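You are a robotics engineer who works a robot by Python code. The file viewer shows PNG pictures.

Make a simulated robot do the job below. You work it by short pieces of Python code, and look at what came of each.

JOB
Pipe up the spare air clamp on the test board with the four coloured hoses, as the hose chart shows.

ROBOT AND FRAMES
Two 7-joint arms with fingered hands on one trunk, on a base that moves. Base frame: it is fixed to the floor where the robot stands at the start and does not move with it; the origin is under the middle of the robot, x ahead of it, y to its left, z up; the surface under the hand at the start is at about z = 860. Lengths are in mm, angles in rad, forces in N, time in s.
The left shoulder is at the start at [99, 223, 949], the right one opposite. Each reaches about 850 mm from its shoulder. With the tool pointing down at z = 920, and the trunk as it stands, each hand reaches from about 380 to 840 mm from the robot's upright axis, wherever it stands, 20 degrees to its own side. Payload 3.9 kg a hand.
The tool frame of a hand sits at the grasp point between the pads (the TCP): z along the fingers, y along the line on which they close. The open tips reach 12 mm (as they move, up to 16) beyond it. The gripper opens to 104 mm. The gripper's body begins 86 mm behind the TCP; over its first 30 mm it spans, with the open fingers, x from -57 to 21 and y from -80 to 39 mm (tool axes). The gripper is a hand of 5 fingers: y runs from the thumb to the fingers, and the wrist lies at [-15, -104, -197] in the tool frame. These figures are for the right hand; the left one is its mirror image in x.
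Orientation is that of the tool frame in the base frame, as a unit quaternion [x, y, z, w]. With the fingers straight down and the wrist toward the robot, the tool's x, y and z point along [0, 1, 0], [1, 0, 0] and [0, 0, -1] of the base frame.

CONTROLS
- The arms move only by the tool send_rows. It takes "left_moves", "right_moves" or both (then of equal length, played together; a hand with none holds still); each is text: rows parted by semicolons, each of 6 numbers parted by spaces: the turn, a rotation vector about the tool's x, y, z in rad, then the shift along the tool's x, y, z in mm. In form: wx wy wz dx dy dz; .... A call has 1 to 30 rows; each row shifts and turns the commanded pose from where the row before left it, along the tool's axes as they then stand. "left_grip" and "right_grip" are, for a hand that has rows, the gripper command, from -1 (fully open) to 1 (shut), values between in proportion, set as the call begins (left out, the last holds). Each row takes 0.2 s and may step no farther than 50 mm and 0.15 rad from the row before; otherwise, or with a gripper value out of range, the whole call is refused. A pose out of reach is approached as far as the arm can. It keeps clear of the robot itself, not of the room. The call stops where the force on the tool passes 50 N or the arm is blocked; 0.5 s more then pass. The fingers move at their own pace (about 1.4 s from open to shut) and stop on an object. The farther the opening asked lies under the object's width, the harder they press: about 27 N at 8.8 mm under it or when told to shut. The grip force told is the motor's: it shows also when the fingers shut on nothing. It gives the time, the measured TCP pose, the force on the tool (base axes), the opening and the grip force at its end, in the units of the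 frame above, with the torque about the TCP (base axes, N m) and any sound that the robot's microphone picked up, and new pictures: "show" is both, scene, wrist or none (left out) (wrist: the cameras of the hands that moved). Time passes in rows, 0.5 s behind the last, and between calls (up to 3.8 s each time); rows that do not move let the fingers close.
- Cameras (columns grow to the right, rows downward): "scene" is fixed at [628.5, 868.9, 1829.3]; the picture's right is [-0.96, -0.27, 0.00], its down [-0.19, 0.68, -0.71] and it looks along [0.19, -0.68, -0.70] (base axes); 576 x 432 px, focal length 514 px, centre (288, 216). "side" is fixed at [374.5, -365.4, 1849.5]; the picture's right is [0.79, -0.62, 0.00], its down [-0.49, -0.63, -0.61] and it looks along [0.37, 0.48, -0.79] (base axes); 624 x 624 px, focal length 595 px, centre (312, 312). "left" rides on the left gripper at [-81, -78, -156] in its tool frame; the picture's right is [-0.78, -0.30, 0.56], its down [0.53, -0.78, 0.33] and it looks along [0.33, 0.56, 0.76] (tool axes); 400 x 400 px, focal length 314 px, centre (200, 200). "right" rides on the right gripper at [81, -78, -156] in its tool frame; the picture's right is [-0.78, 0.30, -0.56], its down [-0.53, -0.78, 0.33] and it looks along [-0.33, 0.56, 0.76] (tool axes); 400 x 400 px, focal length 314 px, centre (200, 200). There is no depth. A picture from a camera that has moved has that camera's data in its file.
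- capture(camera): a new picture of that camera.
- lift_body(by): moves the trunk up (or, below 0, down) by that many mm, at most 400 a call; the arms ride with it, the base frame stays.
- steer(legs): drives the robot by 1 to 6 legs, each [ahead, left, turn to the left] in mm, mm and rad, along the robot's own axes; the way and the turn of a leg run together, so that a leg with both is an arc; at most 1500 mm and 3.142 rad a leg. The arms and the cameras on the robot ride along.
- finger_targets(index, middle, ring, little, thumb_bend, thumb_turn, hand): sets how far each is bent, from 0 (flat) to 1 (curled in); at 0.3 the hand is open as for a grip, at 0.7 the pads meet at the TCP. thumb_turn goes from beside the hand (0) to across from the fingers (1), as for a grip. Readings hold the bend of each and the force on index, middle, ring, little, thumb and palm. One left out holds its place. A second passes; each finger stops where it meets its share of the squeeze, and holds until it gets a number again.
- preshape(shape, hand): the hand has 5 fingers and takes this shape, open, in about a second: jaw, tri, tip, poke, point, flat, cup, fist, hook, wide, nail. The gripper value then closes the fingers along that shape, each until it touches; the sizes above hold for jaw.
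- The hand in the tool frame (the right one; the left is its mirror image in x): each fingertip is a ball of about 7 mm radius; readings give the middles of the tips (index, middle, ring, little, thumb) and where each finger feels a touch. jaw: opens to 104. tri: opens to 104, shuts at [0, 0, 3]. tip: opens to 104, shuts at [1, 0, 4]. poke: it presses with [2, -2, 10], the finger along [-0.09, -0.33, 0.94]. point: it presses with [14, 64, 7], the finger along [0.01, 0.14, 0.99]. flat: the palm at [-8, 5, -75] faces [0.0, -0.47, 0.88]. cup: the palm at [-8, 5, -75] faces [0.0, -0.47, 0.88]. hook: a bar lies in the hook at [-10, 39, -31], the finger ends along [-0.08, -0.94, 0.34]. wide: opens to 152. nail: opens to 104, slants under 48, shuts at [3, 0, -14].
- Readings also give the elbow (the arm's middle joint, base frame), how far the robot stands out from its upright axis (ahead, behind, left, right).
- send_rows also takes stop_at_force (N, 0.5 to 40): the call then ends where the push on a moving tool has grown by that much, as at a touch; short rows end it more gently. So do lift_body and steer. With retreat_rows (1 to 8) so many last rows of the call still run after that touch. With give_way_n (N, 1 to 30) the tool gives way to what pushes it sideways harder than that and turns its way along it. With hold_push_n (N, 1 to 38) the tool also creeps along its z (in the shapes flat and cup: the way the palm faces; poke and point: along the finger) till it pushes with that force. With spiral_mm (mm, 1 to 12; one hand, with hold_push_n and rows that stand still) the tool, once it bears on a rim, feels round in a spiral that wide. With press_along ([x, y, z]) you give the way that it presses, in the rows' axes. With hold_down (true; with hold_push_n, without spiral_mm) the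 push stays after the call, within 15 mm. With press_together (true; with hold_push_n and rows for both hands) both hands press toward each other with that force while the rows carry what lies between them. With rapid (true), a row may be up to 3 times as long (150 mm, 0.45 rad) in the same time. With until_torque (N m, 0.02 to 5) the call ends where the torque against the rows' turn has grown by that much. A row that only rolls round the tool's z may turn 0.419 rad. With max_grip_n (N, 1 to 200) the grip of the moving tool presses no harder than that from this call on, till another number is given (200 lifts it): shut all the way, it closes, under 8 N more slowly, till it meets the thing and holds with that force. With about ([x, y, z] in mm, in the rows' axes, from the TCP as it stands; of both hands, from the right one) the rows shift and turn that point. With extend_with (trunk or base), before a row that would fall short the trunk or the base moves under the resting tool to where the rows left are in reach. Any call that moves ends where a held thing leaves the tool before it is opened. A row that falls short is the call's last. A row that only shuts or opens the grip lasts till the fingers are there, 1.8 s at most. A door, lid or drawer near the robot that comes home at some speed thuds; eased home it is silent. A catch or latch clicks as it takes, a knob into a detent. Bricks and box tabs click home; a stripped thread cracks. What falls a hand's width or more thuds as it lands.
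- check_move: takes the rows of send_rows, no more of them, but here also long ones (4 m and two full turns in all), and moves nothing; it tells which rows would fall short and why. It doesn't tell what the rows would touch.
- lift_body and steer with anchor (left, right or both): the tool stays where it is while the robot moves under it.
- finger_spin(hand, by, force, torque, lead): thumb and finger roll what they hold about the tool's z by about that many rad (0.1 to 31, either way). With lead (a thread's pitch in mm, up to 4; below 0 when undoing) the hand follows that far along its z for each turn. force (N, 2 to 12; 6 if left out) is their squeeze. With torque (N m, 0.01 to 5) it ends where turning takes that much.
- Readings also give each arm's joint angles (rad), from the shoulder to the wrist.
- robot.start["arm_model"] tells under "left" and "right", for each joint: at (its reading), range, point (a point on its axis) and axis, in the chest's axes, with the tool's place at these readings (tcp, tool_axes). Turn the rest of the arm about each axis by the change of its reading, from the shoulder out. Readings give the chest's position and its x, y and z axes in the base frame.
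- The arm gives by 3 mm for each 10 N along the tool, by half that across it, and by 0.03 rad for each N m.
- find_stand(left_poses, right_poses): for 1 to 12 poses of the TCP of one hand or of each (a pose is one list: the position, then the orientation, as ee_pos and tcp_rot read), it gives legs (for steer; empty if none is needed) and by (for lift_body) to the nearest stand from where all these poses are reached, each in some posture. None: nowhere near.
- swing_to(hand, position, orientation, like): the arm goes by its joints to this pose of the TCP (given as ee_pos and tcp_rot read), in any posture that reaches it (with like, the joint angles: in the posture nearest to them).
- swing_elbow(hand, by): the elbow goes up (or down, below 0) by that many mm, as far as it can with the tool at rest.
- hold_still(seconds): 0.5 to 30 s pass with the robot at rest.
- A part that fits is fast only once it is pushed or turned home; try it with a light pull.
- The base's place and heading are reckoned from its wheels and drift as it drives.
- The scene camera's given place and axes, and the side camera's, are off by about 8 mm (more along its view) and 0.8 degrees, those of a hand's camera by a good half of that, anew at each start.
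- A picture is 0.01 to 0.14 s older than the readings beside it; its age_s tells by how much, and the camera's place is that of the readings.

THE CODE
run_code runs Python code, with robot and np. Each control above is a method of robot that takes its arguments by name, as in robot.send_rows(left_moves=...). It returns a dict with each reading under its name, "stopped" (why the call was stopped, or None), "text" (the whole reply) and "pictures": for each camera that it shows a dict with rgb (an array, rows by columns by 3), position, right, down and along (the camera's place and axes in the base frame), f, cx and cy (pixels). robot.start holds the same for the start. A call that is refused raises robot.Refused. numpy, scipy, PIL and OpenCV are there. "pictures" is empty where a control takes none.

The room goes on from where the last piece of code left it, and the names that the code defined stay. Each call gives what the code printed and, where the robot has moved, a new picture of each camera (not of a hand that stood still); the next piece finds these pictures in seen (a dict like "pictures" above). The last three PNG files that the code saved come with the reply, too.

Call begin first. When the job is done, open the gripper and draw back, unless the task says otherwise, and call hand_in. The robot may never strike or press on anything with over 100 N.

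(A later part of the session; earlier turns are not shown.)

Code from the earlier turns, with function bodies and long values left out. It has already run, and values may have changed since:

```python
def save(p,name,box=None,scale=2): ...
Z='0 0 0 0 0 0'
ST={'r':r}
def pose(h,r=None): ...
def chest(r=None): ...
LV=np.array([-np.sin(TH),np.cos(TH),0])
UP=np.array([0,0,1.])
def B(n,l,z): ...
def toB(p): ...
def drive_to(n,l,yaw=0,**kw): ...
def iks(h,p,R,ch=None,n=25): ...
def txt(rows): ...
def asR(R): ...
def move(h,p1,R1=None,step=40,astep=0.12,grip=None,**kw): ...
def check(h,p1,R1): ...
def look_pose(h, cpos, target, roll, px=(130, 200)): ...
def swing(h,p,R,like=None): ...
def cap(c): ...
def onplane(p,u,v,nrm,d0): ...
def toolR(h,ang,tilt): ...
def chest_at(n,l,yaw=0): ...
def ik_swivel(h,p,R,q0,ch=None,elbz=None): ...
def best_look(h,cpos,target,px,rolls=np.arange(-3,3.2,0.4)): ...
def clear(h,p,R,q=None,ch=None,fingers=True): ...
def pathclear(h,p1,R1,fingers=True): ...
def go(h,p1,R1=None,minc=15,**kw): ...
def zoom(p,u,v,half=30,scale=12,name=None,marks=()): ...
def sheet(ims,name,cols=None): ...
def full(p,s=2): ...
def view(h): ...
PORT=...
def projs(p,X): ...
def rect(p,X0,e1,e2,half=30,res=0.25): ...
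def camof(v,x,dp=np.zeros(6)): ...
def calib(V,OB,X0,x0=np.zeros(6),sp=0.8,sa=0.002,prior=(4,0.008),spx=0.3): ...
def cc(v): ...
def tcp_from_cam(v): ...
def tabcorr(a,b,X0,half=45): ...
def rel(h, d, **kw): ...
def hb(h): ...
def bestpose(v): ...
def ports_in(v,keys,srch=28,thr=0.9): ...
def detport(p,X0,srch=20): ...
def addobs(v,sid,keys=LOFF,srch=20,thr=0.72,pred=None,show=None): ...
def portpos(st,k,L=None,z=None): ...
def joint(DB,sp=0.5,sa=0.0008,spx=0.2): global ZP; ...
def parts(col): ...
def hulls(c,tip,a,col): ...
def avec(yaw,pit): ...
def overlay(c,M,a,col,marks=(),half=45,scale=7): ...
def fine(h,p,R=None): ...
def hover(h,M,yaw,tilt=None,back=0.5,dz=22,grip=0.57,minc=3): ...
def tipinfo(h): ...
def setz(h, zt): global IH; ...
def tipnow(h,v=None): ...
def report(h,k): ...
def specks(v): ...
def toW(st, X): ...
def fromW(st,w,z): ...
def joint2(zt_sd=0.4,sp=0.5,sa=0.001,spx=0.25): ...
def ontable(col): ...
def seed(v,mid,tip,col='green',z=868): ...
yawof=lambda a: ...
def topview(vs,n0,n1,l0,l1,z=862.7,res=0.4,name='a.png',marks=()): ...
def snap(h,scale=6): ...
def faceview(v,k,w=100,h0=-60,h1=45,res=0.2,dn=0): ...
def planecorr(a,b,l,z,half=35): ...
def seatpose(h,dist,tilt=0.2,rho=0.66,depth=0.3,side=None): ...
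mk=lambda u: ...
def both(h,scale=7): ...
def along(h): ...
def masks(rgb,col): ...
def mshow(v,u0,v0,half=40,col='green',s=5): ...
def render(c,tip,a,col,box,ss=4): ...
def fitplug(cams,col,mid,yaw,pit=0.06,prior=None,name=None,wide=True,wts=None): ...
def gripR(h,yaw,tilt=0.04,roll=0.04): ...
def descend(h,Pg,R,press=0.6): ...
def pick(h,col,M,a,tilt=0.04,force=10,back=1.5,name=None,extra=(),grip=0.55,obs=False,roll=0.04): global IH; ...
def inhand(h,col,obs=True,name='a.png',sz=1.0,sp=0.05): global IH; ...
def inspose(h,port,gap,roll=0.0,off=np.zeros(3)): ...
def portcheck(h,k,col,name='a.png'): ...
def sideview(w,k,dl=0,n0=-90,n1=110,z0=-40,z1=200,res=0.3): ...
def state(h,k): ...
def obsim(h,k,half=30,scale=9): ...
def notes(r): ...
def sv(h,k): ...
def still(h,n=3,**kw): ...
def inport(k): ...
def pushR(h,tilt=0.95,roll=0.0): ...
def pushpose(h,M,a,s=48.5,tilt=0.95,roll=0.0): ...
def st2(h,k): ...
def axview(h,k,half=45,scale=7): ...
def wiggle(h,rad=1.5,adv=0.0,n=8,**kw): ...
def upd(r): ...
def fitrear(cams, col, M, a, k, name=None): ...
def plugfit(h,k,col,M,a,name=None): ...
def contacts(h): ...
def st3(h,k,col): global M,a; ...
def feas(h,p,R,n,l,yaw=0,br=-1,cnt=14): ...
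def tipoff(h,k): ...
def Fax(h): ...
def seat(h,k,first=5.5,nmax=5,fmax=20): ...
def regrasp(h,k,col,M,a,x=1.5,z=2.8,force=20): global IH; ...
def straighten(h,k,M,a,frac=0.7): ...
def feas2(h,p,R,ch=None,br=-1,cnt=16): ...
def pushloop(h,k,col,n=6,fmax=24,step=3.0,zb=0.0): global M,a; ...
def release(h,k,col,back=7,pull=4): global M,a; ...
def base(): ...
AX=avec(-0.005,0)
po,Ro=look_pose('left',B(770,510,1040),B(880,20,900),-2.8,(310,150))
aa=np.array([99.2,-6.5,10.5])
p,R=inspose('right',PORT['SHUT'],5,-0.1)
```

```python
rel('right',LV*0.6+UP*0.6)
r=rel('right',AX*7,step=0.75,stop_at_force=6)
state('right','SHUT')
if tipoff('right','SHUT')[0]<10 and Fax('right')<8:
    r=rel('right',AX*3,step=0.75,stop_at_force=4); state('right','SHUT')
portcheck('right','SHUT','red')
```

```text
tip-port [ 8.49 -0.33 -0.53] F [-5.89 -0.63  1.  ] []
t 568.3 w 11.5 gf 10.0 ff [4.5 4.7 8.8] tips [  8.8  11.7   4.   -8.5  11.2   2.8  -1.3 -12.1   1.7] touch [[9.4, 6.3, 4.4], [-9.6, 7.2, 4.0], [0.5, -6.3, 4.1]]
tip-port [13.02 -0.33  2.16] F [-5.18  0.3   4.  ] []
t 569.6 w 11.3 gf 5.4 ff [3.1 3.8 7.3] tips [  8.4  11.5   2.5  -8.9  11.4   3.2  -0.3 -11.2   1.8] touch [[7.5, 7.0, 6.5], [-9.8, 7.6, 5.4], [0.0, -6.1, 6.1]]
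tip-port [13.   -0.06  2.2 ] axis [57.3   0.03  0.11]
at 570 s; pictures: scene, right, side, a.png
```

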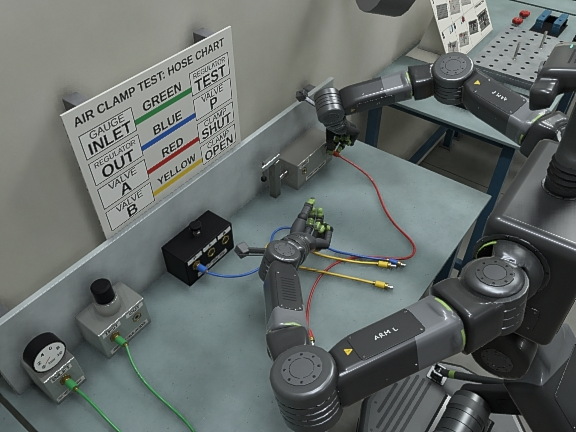

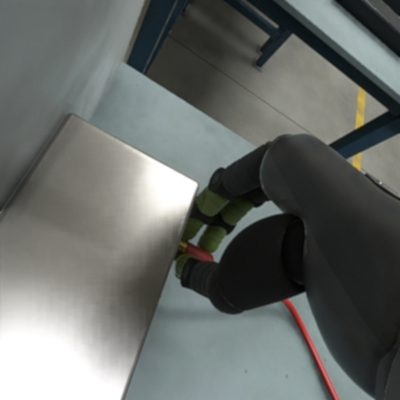

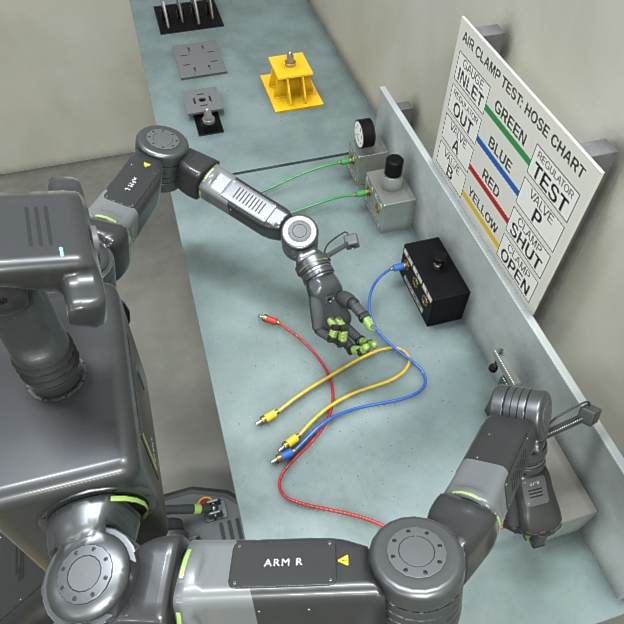

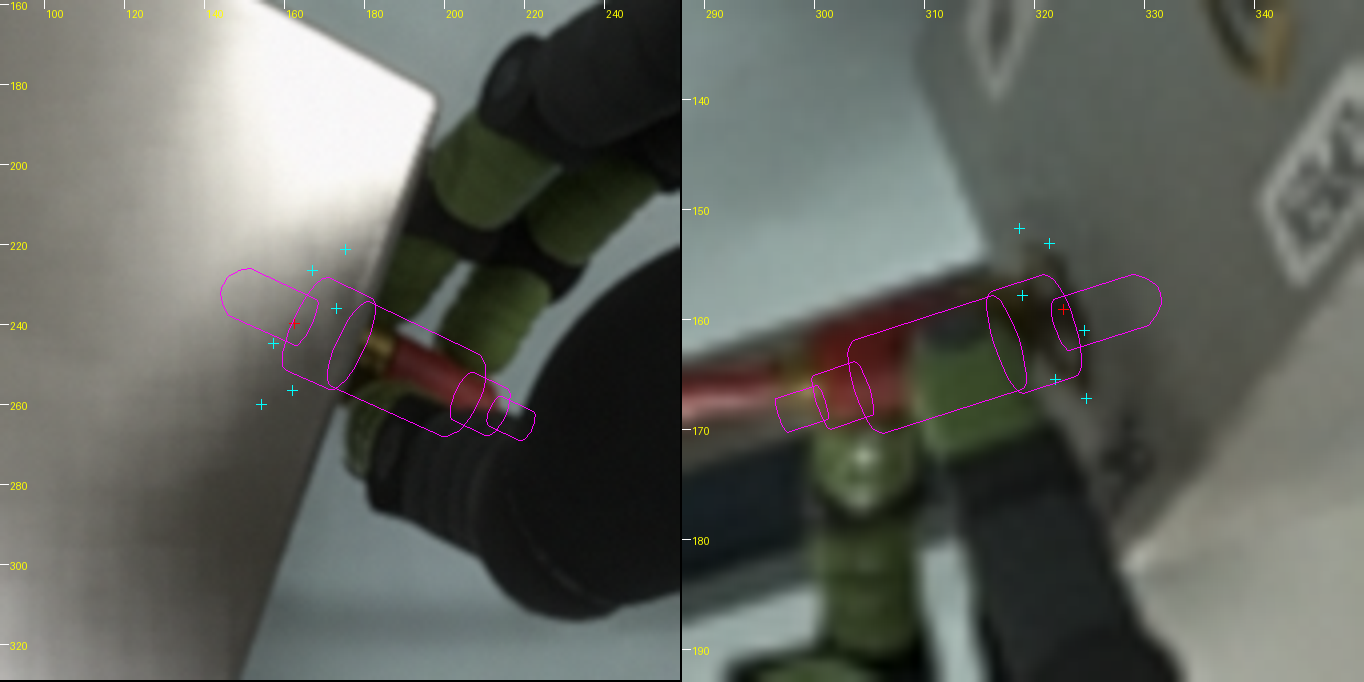

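```python
rel('right',-AX*1.0+UP*0.5)
upd(robot.send_rows(right_moves=';'.join([Z]*3),right_grip=0.55))
rel('right',-AX*12+UP*6,step=5)
M=PORT['SHUT']-AX*21.5-UP*1.5;a=avec(yawof(AX),0.07)
M,a=plugfit('right','SHUT','red',M,a,'b.png')
def topush(h,k,col,tilt=0.9,roll=0.0):
    global M,a
    rel(h,-AX*30+UP*45,step=25)
    p,R=pushpose(h,M,a,49,tilt,roll)
    t=check(h,p+UP*55-AX*40,R)
    if not t.startswith('every'): print(t);return False
    go(h,p+UP*55-AX*40,R,minc=3)
    upd(robot.preshape(shape='tip',hand=h))
    upd(robot.send_rows(**{h+'_moves':';'.join([Z]*2),h+'_grip':0.55}))
    t=check(h,p,R)
    if not t.startswith('every'): print(t);return False
    go(h,p+UP*14-AX*6,R,minc=0)
    M,a=plugfit(h,k,col,M,a,'a.png');print(ST['r'][h+'_joint angles']);hb(h)
    return True
topush('right','SHUT','red')
```

```text
depth 8.3 yaw -1.0 pitch 4.0 mouth 0.6 -0.1 ferrule-port [-38.61   1.41  -2.85] balls-ferrule [ 15.53 -19.56   8.93] [ 9.26 19.6  13.1 ]
depth 7.0 yaw -3.0 pitch 4.1 mouth 1.0 1.1 ferrule-port [-39.84   3.29  -1.75] balls-ferrule [ -4.9  -19.41  11.49] [-6.99 17.98 13.13]
[1.756, 0.504, -2.183, 1.831, -2.464, 1.655, 0.278]
right B [855.26  -2.92 927.2 ] F [ 0.58 -0.09 -0.1 ] w 22.5 gf 0.1 ff [0.0, 0.1, 0.0, 0.1, 0.0, 0.0] []
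at 580 s; pictures: scene, right, side, b.png, a.png
```

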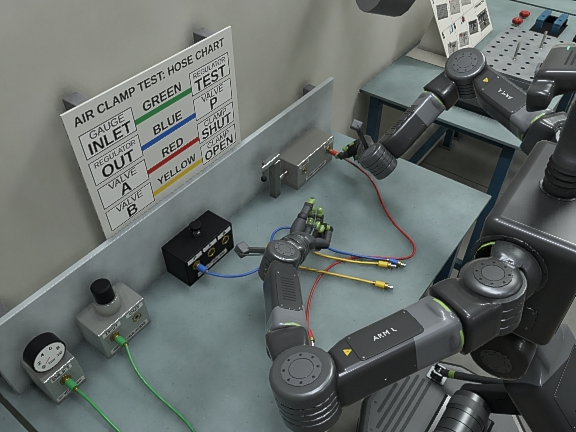

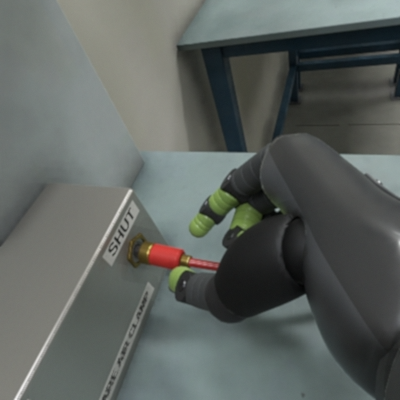

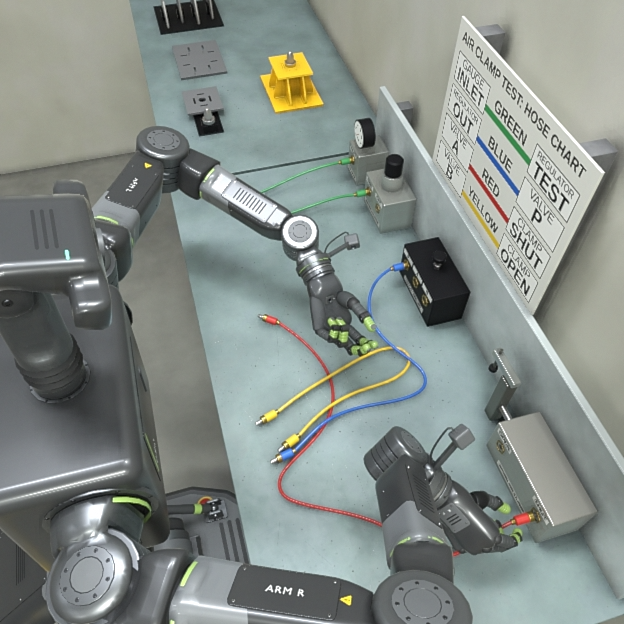

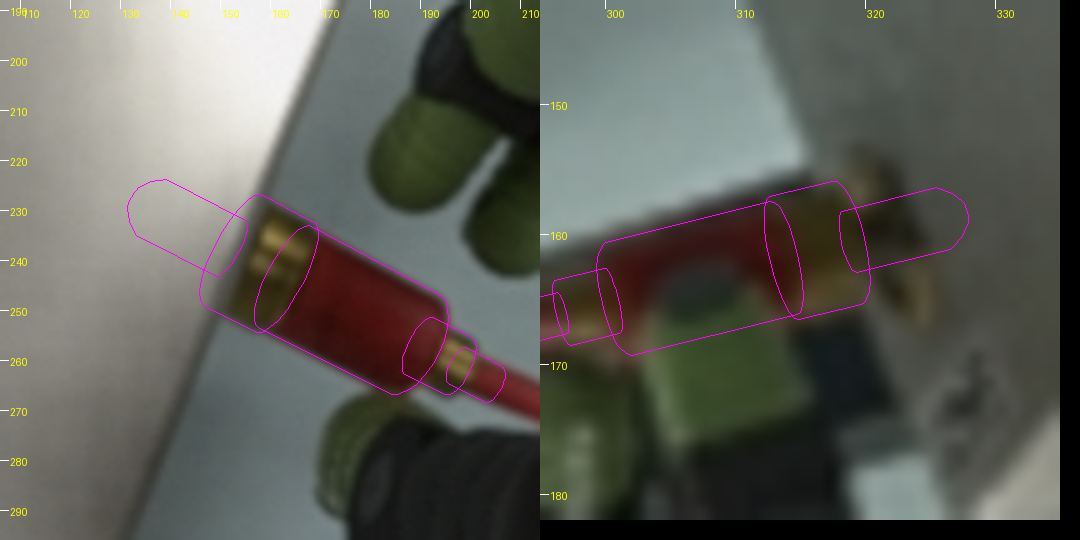

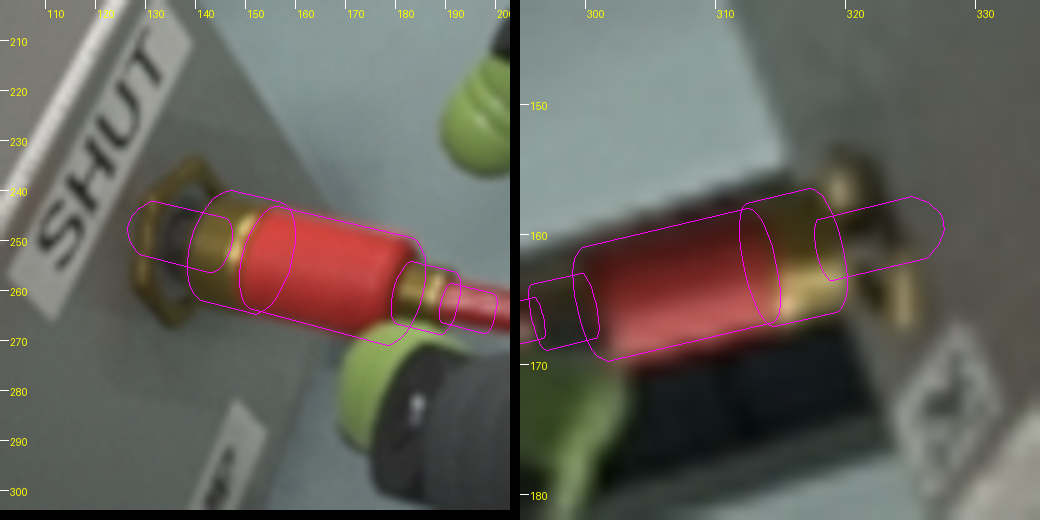

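```python
PORT['SHUT']=PORT['SHUT']+LV*0.7+UP*0.4
def pinch(h,k,col,tilt=0.9,roll=0.0,dz=0.3):
    global M,a
    p,R=pushpose(h,M,a,49,tilt,roll)
    fine(h,p+UP*dz,R); fine(h,p+UP*dz)
    M,a=plugfit(h,k,col,M,a); hb(h)
    upd(robot.send_rows(**{h+'_moves':';'.join([Z]*5),h+'_grip':1.0},max_grip_n=27))
    st3(h,k,col)
pinch('right','SHUT','red')
```

```text
depth 6.5 yaw -3.0 pitch 2.7 mouth 0.7 0.7 ferrule-port [-40.34   3.05  -1.17] balls-ferrule [ -0.36 -19.14  -1.46] [-2.1  18.28 -0.12]
right B [859.75  -2.84 915.9 ] F [-0.43  0.8   0.9 ] w 22.5 gf 0.0 ff [0.0, 0.0, 0.0, 0.1, 0.0, 0.0] []
F [-0.25 -0.15  0.47] ff [12.4 10.8] gf 12.4 contacts [ 0.51  3.99 -0.4 ] [ 2.14 -4.13 -1.08]
depth 6.6 yaw -3.0 pitch 2.5 mouth 0.3 0.6 ferrule-port [-40.26   2.6   -1.18] balls-ferrule [ 0.13 -9.53 -0.87] [-2.24  7.69 -1.04]
at 584 s; pictures: scene, right, side
```

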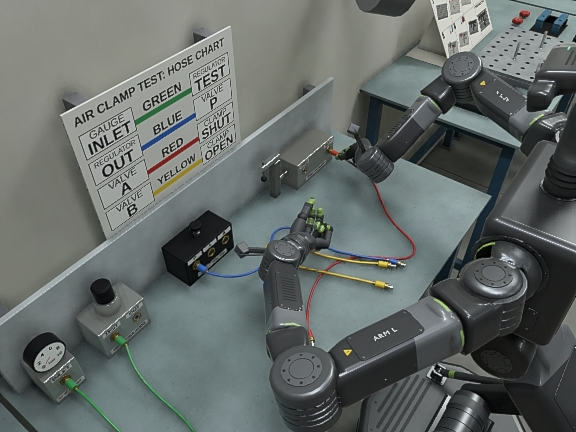

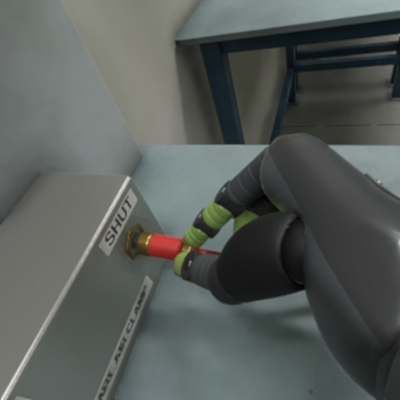

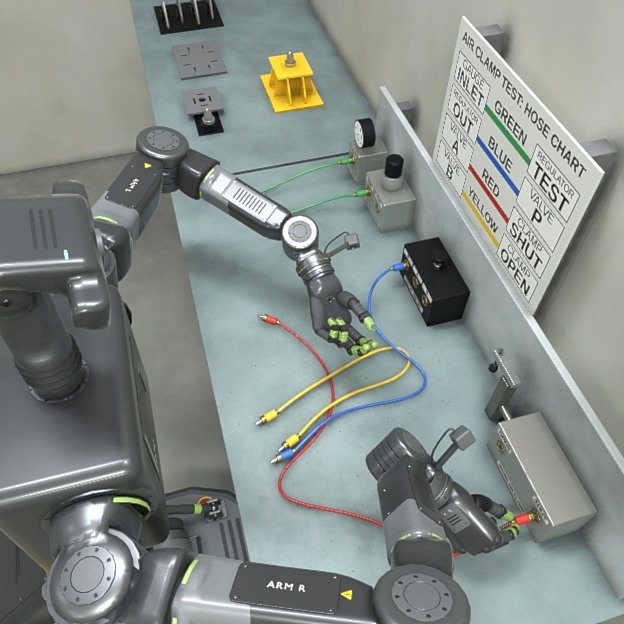

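```python
ok=pushloop('right','SHUT','red',n=8,fmax=24,zb=0.5);print(ok)
M,a=plugfit('right','SHUT','red',M,a,'b.png')
if ok: release('right','SHUT','red')
```

```text
F [-3.64 -0.06 -0.3 ] ff [12.3 11. ] gf 20.0 contacts [-0.32  3.6  -0.62] [-0.59 -4.9  -1.46]
depth 6.8 yaw -0.6 pitch 1.8 mouth -0.4 0.6 ferrule-port [-40.23   0.25  -0.67] balls-ferrule [-0.14 -9.2  -0.14] [-1.26  8.01  0.46]
F [-6.46 -0.54  0.2 ] ff [21.7 17.2] gf 27.1 contacts [ 0.86  3.68 -1.57] [ 0.22 -3.42 -2.37]
depth 8.4 yaw -0.8 pitch 3.1 mouth -0.4 0.4 ferrule-port [-38.56   0.29  -1.74] balls-ferrule [ 0.39 -8.6   0.93] [-1.57  6.63  1.09]
F [-10.4   -0.93   1.3 ] ff [25.4 15.7] gf 27.2 contacts [ 2.88  1.53 -2.05] [-0.12 -3.91 -2.11]
depth 7.0 yaw 0.2 pitch 0.6 mouth 0.0 0.3 ferrule-port [-39.98   0.11  -0.11] balls-ferrule [ 1.34 -8.75  1.47] [-0.82  5.78 -0.75]
F [-17.27  -1.53   2.4 ] ff [27.6 16.6] gf 27.8 contacts [ 1.86  1.04 -2.51] [ 1.3  -4.15 -2.23]
depth 8.4 yaw 4.8 pitch 4.1 mouth -0.6 0.6 ferrule-port [-38.41  -3.66  -2.18] balls-ferrule [ 0.27 -4.73  5.17] [-2.83  9.12  2.06]
F [-17.84  -4.67   1.9 ] ff [29.9 16.2] gf 27.0 contacts [ 2.36 -0.58 -3.58] [ 0.77 -3.92 -0.66]
depth 10.3 yaw 4.2 pitch 3.8 mouth -0.3 0.5 ferrule-port [-36.57  -2.83  -1.92] balls-ferrule [-0.31 -3.94  7.01] [-4.5   9.54  3.11]
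   >> ['heard: snap']
F [-16.21  -4.98   2.8 ] ff [30.2 16. ] gf 26.7 contacts [ 2.42 -0.29 -4.  ] [ 1.42 -4.84 -0.29]
depth 13.3 yaw 2.1 pitch 1.1 mouth -0.6 0.3 ferrule-port [-33.65  -1.71  -0.36] balls-ferrule [ 1.24 -4.85  5.1 ] [-2.95  8.62  1.17]
True
depth 13.5 yaw 3.1 pitch 1.8 mouth -0.4 0.4 ferrule-port [-33.47  -2.05  -0.66] balls-ferrule [ 1.05 -4.5   5.47] [-3.14  8.97  1.54]
right B [867.59  -3.58 921.9 ] F [-5.68 -4.64  1.7 ] w 0.2 gf 26.7 ff [25.9, 0.1, 0.0, 0.0, 15.2, 0.0] []
pull -1.0
depth 12.8 yaw -0.9 pitch 2.6 mouth 0.5 0.8 ferrule-port [-34.13   1.19  -0.72] balls-ferrule [ -6.8  -16.07  25.55] [-7.12 22.24 26.43]
at 596 s; pictures: scene, right, side, b.png, a.png
```

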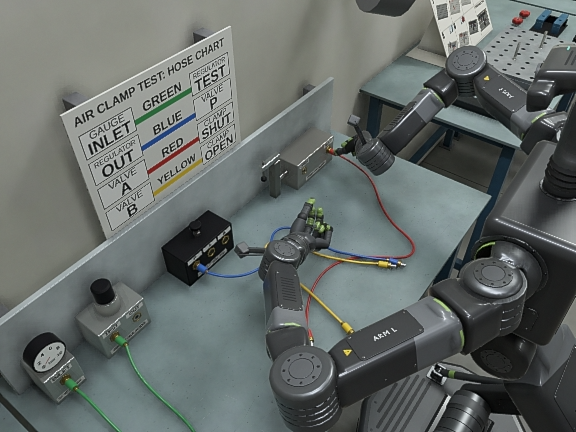

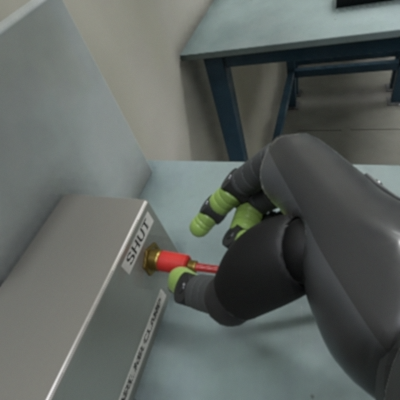

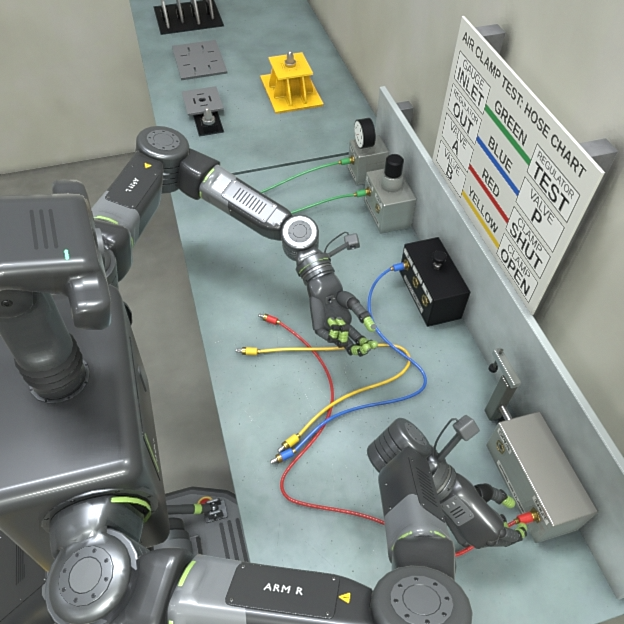

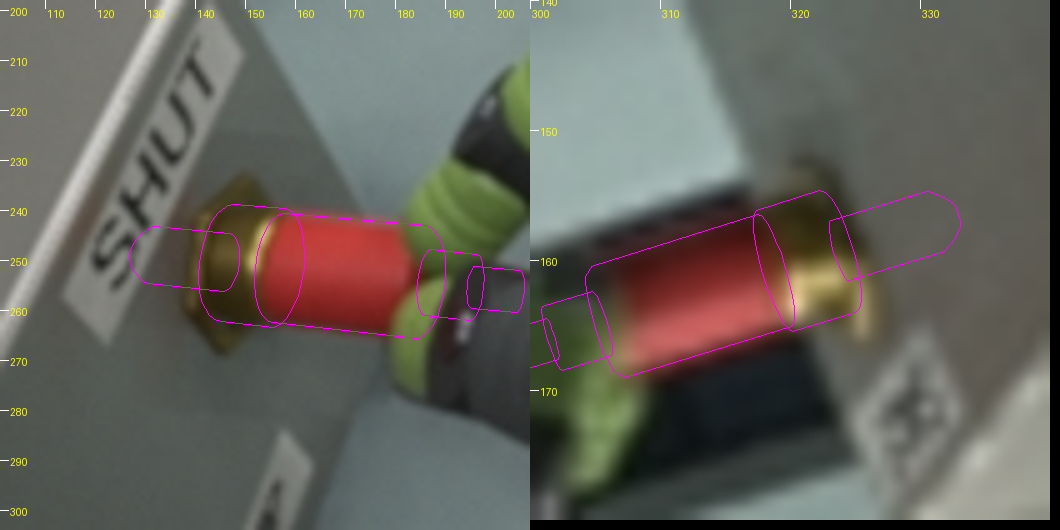

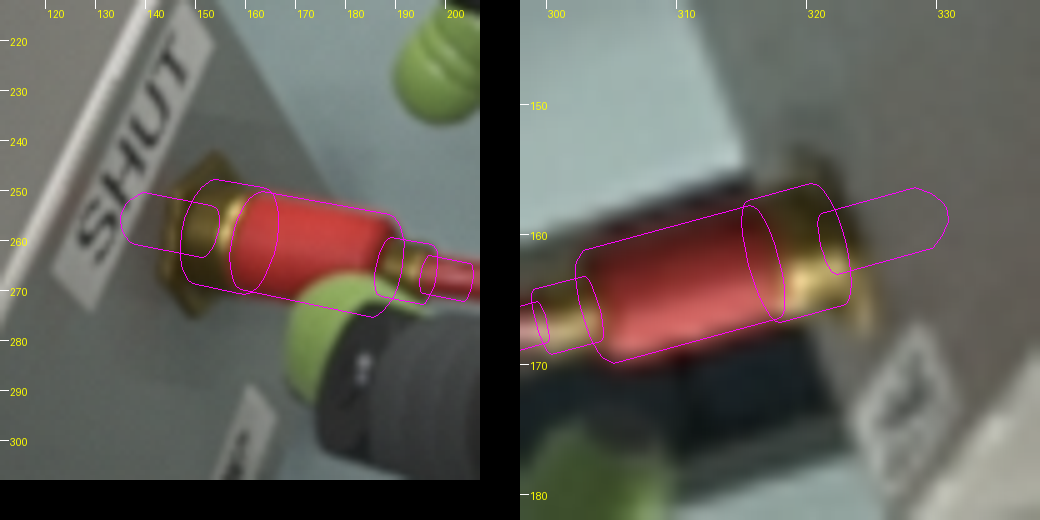

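```python
def pulltest(h,k,col,tilt=0.9,roll=0.0):
    global M,a
    p,R=pushpose(h,M,a,49,tilt,roll)
    fine(h,p,R); fine(h,p)
    upd(robot.send_rows(**{h+'_moves':';'.join([Z]*6),h+'_grip':1.0},max_grip_n=15)); hb(h)
    rel(h,-AX*5,step=1,stop_at_force=5); still(h,2); print('pull',round(-Fax(h),1))
    rel(h,AX*2,step=2)
    upd(robot.send_rows(**{h+'_moves':';'.join([Z]*3),h+'_grip':0.55}))
    rel(h,-AX*8+UP*22,step=8)
    M=PORT[k]-AX*16.3;a=AX.copy()
    M,a=plugfit(h,k,col,M,a,'a.png')
pulltest('right','SHUT','red')
```

```text
right B [864.78  -2.23 919.2 ] F [-0.98  0.64  1.79] w 0.0 gf 9.3 ff [0.0, 0.0, 0.0, 0.0, 0.1, 0.0] []
pull 1.4
depth 12.4 yaw 2.2 pitch 2.2 mouth -0.6 0.8 ferrule-port [-34.53  -1.76  -0.48] balls-ferrule [-13.37 -16.73  22.91] [-14.47  22.87  23.45]
at 609 s; pictures: scene, right, side, a.png
```

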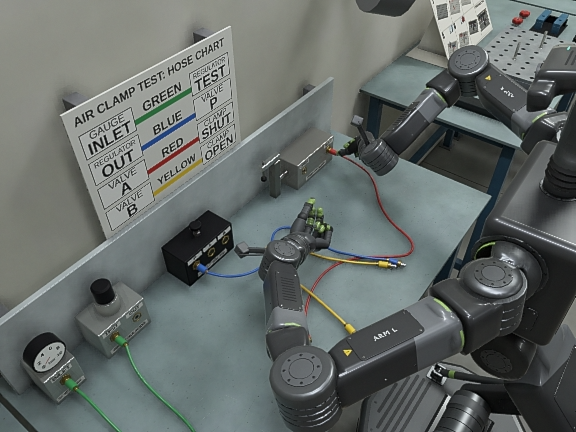

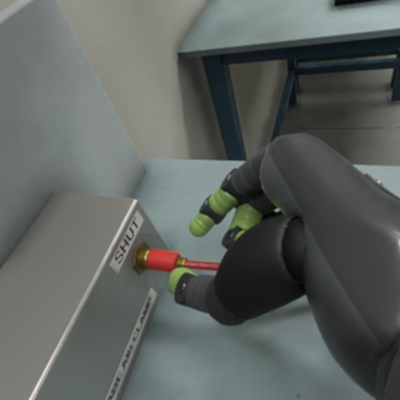

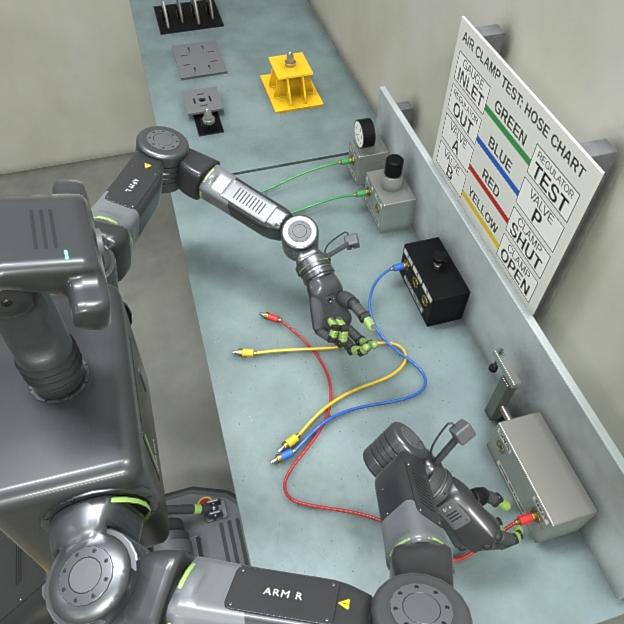

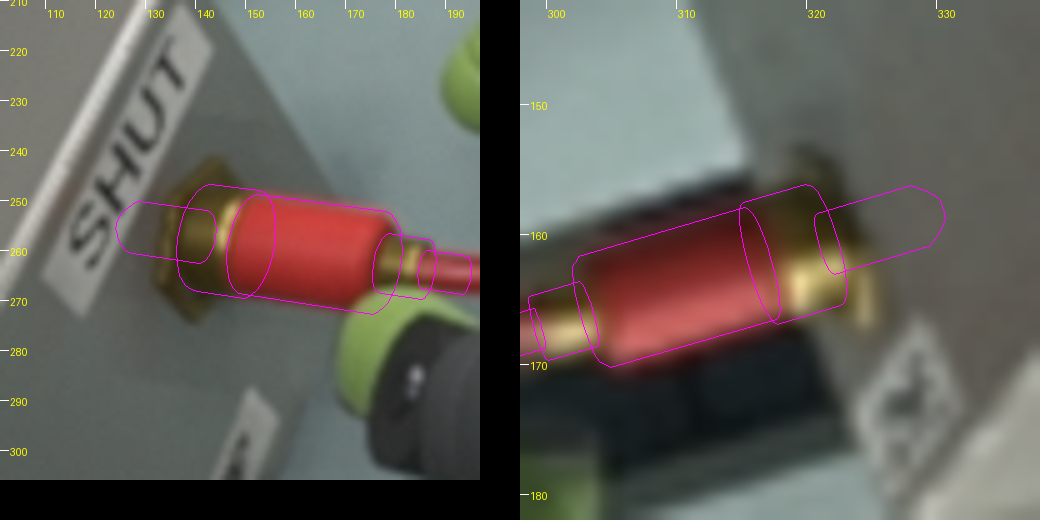

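```python
def pulltest(h,k,col,tilt=0.9,roll=0.0):
    global M,a
    p,R=pushpose(h,M,a,37,tilt,roll);p=p-UP*0.8
    fine(h,p,R); fine(h,p)
    upd(robot.send_rows(**{h+'_moves':';'.join([Z]*6),h+'_grip':1.0},max_grip_n=12)); hb(h)
    rel(h,-AX*5,step=1,stop_at_force=5); still(h,2); print('pull',round(-Fax(h),1));hb(h)
    rel(h,AX*2,step=2)
    upd(robot.send_rows(**{h+'_moves':';'.join([Z]*3),h+'_grip':0.55}))
    rel(h,-AX*16+UP*22,step=8)
    M=PORT[k]-AX*16.3;a=AX.copy()
    M,a=plugfit(h,k,col,M,a,'a.png')
pulltest('right','SHUT','red')
```

```text
right B [876.37  -8.57 916.9 ] F [ 0.12  0.3  -0.06] w 9.2 gf 11.9 ff [9.9, 0.0, 0.0, 0.0, 11.0, 0.0] []
STOPPED stopped in row 5 (right hand): the force on the tool changed by as much as was asked; the commanded pose now lies on the row's line, as far along as the tool got
pull 1.7
right B [875.72  -8.29 917.1 ] F [1.68 0.27 0.01] w 9.0 gf 12.3 ff [10.4, 0.0, 0.0, 0.1, 10.5, 0.1] []
depth 12.7 yaw 0.6 pitch 1.0 mouth 0.0 0.7 ferrule-port [-34.29  -0.14   0.12] balls-ferrule [ -6.5  -23.64  22.09] [-6.52 16.66 22.59]
at 618 s; pictures: scene, right, side, a.png
```

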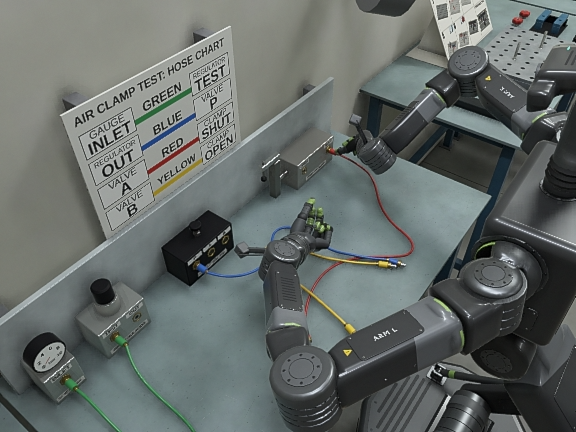

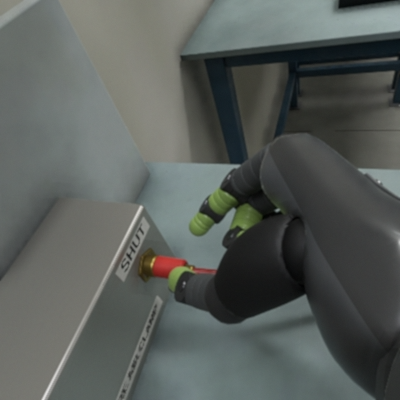

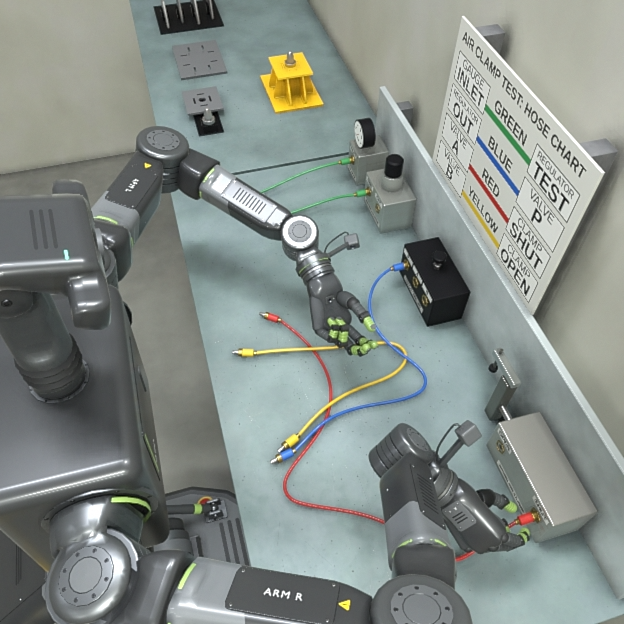

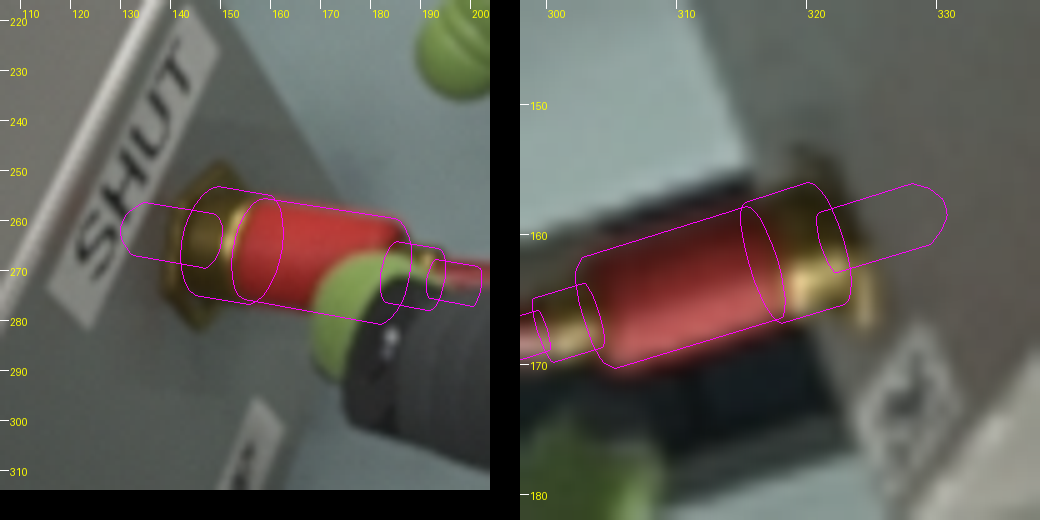

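```python
rel('right',-AX*40+UP*55,step=25)
R=gripR('right',np.radians(30),0.4,0);pf=B(700,-20,1080)
go('right',B(760,0,1020),R); go('right',pf,R)
upd(robot.preshape(shape='tri',hand='right'))
upd(robot.send_rows(right_moves=';'.join([Z]*2),right_grip=0.5,max_grip_n=10))
go('left',B(720,560,1080),gripR('left',np.radians(-50),0.1))
def flip(h):
    p,R=pose(h);q=np.array(ST['r'][h+'_joint angles']);ql=q.copy()
    ql[4]+=-np.pi*np.sign(q[4]);ql[5]*=-1;ql[6]+=-np.pi*np.sign(q[6])
    print(q,ql.round(2));r=swing(h,p,R,like=ql);print(r[h+'_joint angles'])
r=drive_to(130,380); print(r['stopped'],base())
flip('right')
```

```text
None (np.float64(132.6490741655437), np.float64(377.877537203555), np.float64(-0.005167856839910279))
[ 2.33  0.96 -2.03  2.36 -1.89  1.63 -0.64] [ 2.33  0.96 -2.03  2.36  1.25 -1.63  2.5 ]
[2.255, 0.974, -1.944, 2.368, 1.225, -1.681, 2.489]
at 638 s; pictures: scene, right, left, side
```

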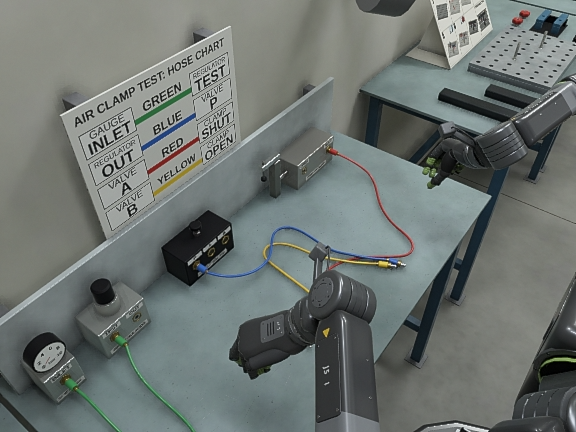

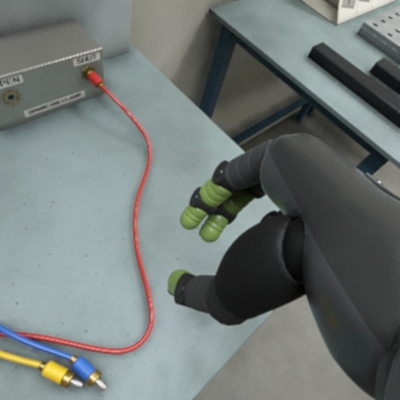

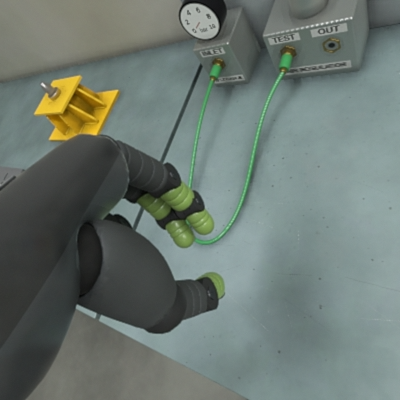

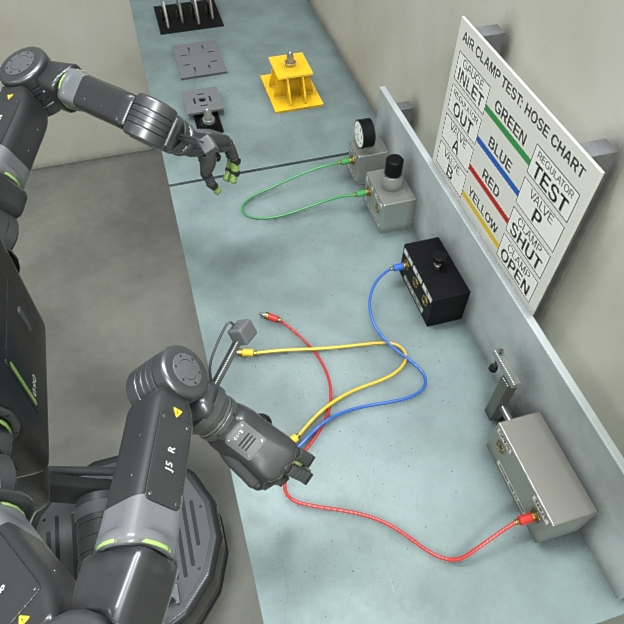

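```python
go('right',B(600,220,1020),gripR('right',np.radians(120)))
go('right',B(565,235,935),gripR('right',np.radians(205)),grip=0.55); still('right',1)
print(ST['r']['right_joint angles'])
v0=view('right')
topview([v0],480,660,160,340,z=868,res=0.25,name='a.png')
```

```text
[1.637, 0.744, -1.747, 1.534, 2.286, -1.257, -1.379]
at 644 s; pictures: scene, right, side, a.png
```

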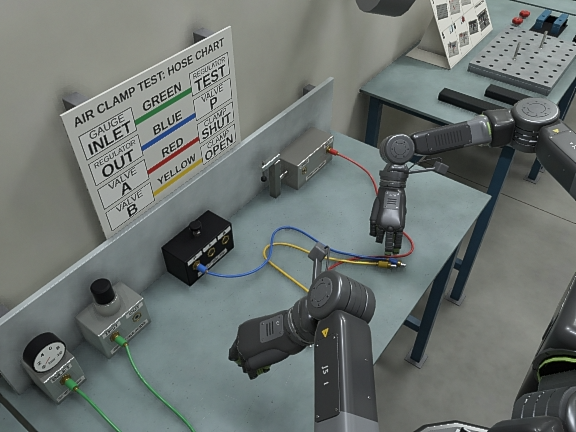

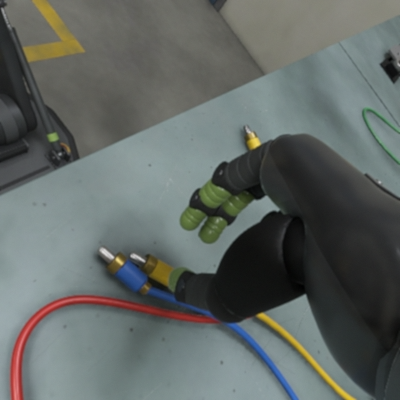

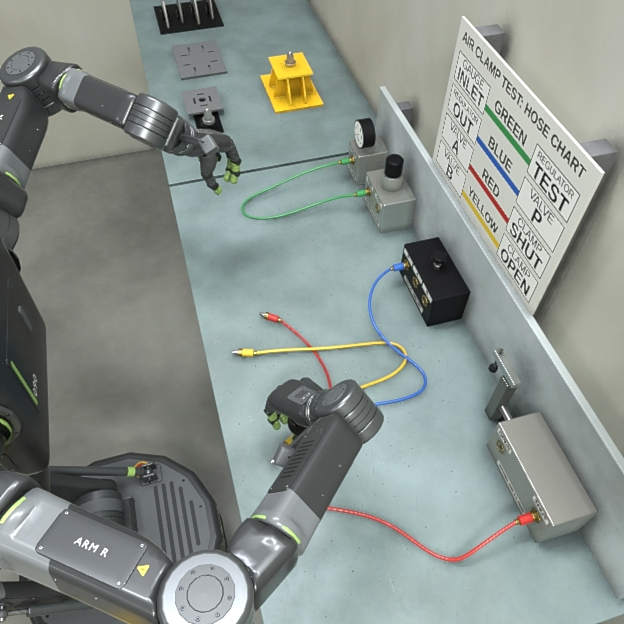

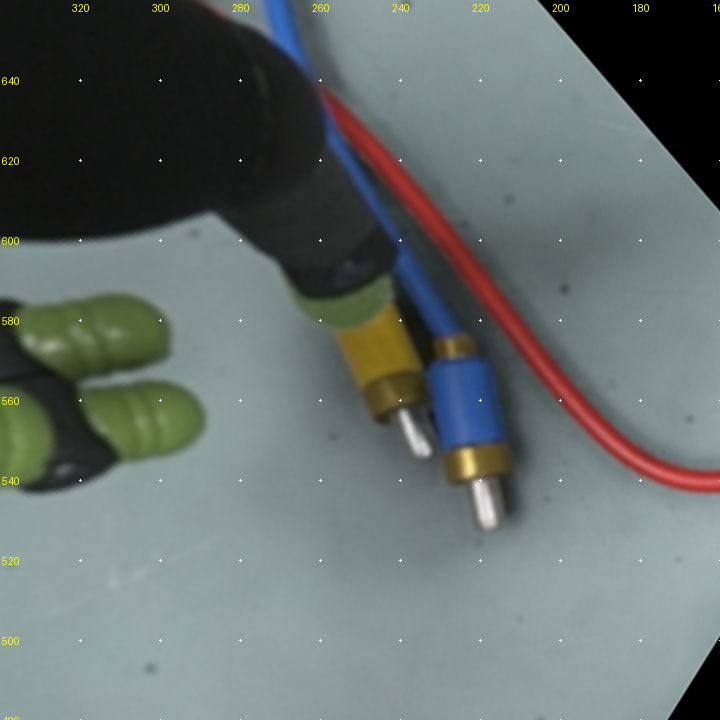

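```python
Mb1,ab1=fitplug([cc(v0)],'blue',B(557,223,868),np.radians(188),prior=ontable('blue'))
My2=B(573,246.5,868);yy=np.radians(207)
R=gripR('right',yy,0.04,-0.05)
T=np.array(ST['r']['right_fingertips']);print(T)
e=avec(yy+np.pi/2,0)
want=My2+e*13.0+avec(yy,0)*2.5
print('thumb target',toB(want))
p=want+UP*20-R.apply(T[4])
go('right',p,R,minc=0); fine('right',p)
v=view('right');c=cc(v)
save(v,'a.png',box=(110,200,260,330),scale=6)
r=rel('right',-UP*21,step=1.0,stop_at_force=1.5)
pp,RR=bestpose(view('right'));T=np.array(ST['r']['right_fingertips']);print([toB(pp+RR.apply(T[i])) for i in (0,1,4)]);hb('right');print(ST['r'].get('right_touch'))
```

```text
fit mid [555.69 223.02 868.13] yaw 192.9 pitch 2.7 tip [526.48 216.33 869.52] cost 120
[[  8.1  18.2   4.4]
 [ -8.4  19.5   3.6]
 [-25.1  -7.5 -55.1]
 [-35.9  -7.6 -61.8]
 [ -0.2 -19.9   3.5]]
thumb target [576.67 233.78 868.  ]
STOPPED stopped in row 18 (right hand): the force on the tool changed by as much as was asked; the commanded pose now lies on the row's line, as far along as the tool got
[array([552.25, 261.84, 870.85]), array([566.39, 270.47, 870.94]), array([576.84, 231.68, 873.46])]
right B [568.03 249.83 876.5 ] F [0.35 0.46 1.1 ] w 22.9 gf 0.1 ff [0.0, 0.0, 0.0, 0.1, 0.8, 0.0] []
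[None, None, None, None, [3.0, -23.3, 9.8]]
at 650 s; pictures: scene, right, side, a.png
```

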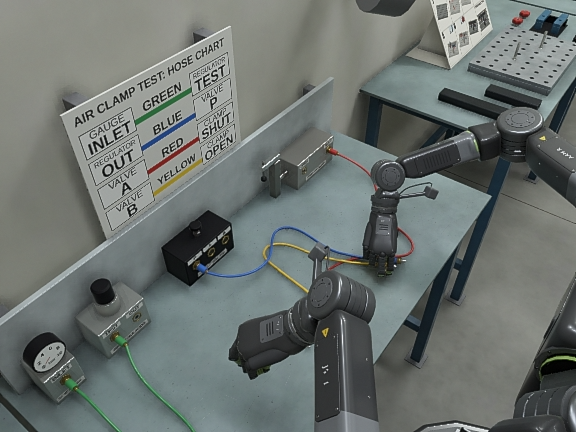

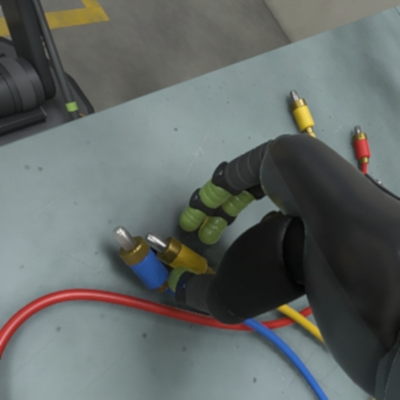

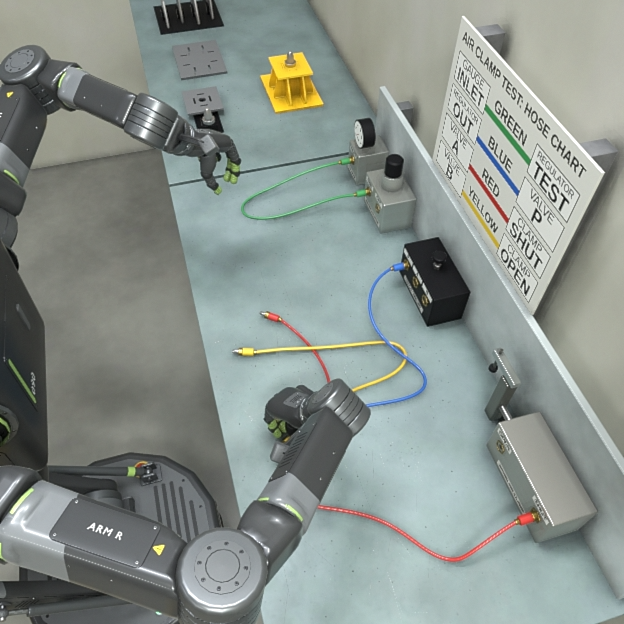

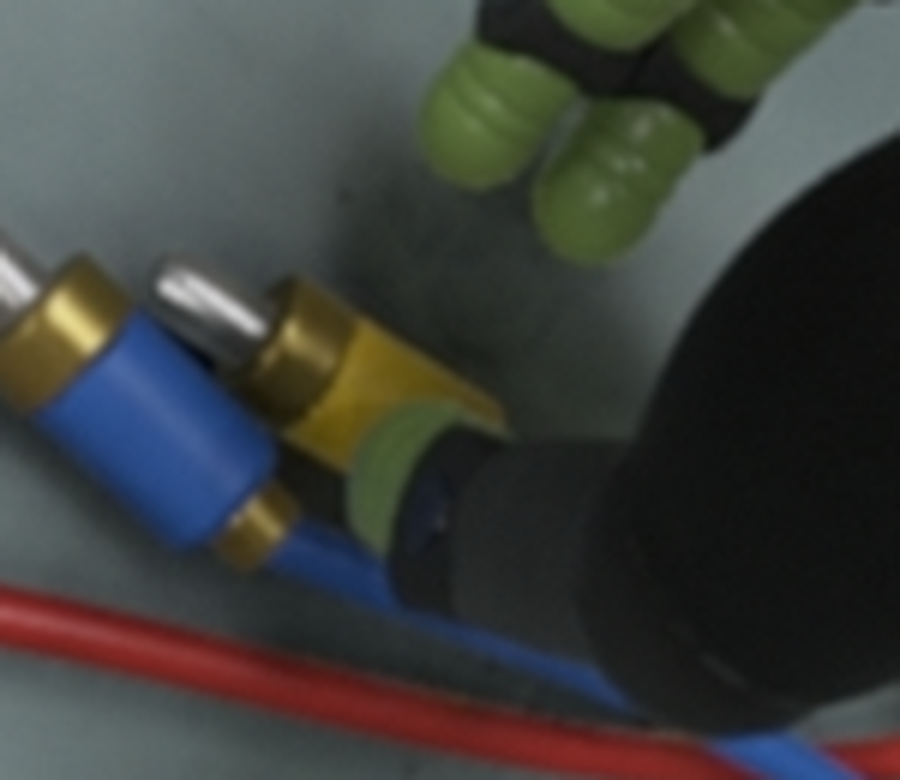

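```python
d=avec(np.radians(108),0)
rel('right',UP*0.8+d*8,step=3)
r=rel('right',-UP*3,step=1.0,stop_at_force=1.5)
for i in range(3):
    rel('right',avec(np.radians(108-6*i),0)*26,step=9); hb('right')
v1=view('right')
rel('right',UP*40,step=20)
go('right',B(560,240,925),gripR('right',np.radians(195))); still('right',4)
v0=view('right')
topview([v1,v0],480,660,160,380,z=868,res=0.3,name='a.png')
```

```text
right B [556.42 281.27 874.3 ] F [-0.32  1.06  0.  ] w 24.8 gf 0.0 ff [0.1, 0.0, 0.1, 0.1, 0.2, 0.0] []
right B [551.73 306.97 872.8 ] F [ 0.26 -0.11  0.3 ] w 24.8 gf 0.0 ff [0.0, 0.0, 0.0, 0.0, 0.1, 0.1] []
right B [548.92 333.09 873.8 ] F [ 0.56  0.76 -0.5 ] w 24.8 gf 0.1 ff [0.1, 0.1, 0.1, 0.1, 0.3, 0.0] []
at 660 s; pictures: scene, right, side, a.png
```

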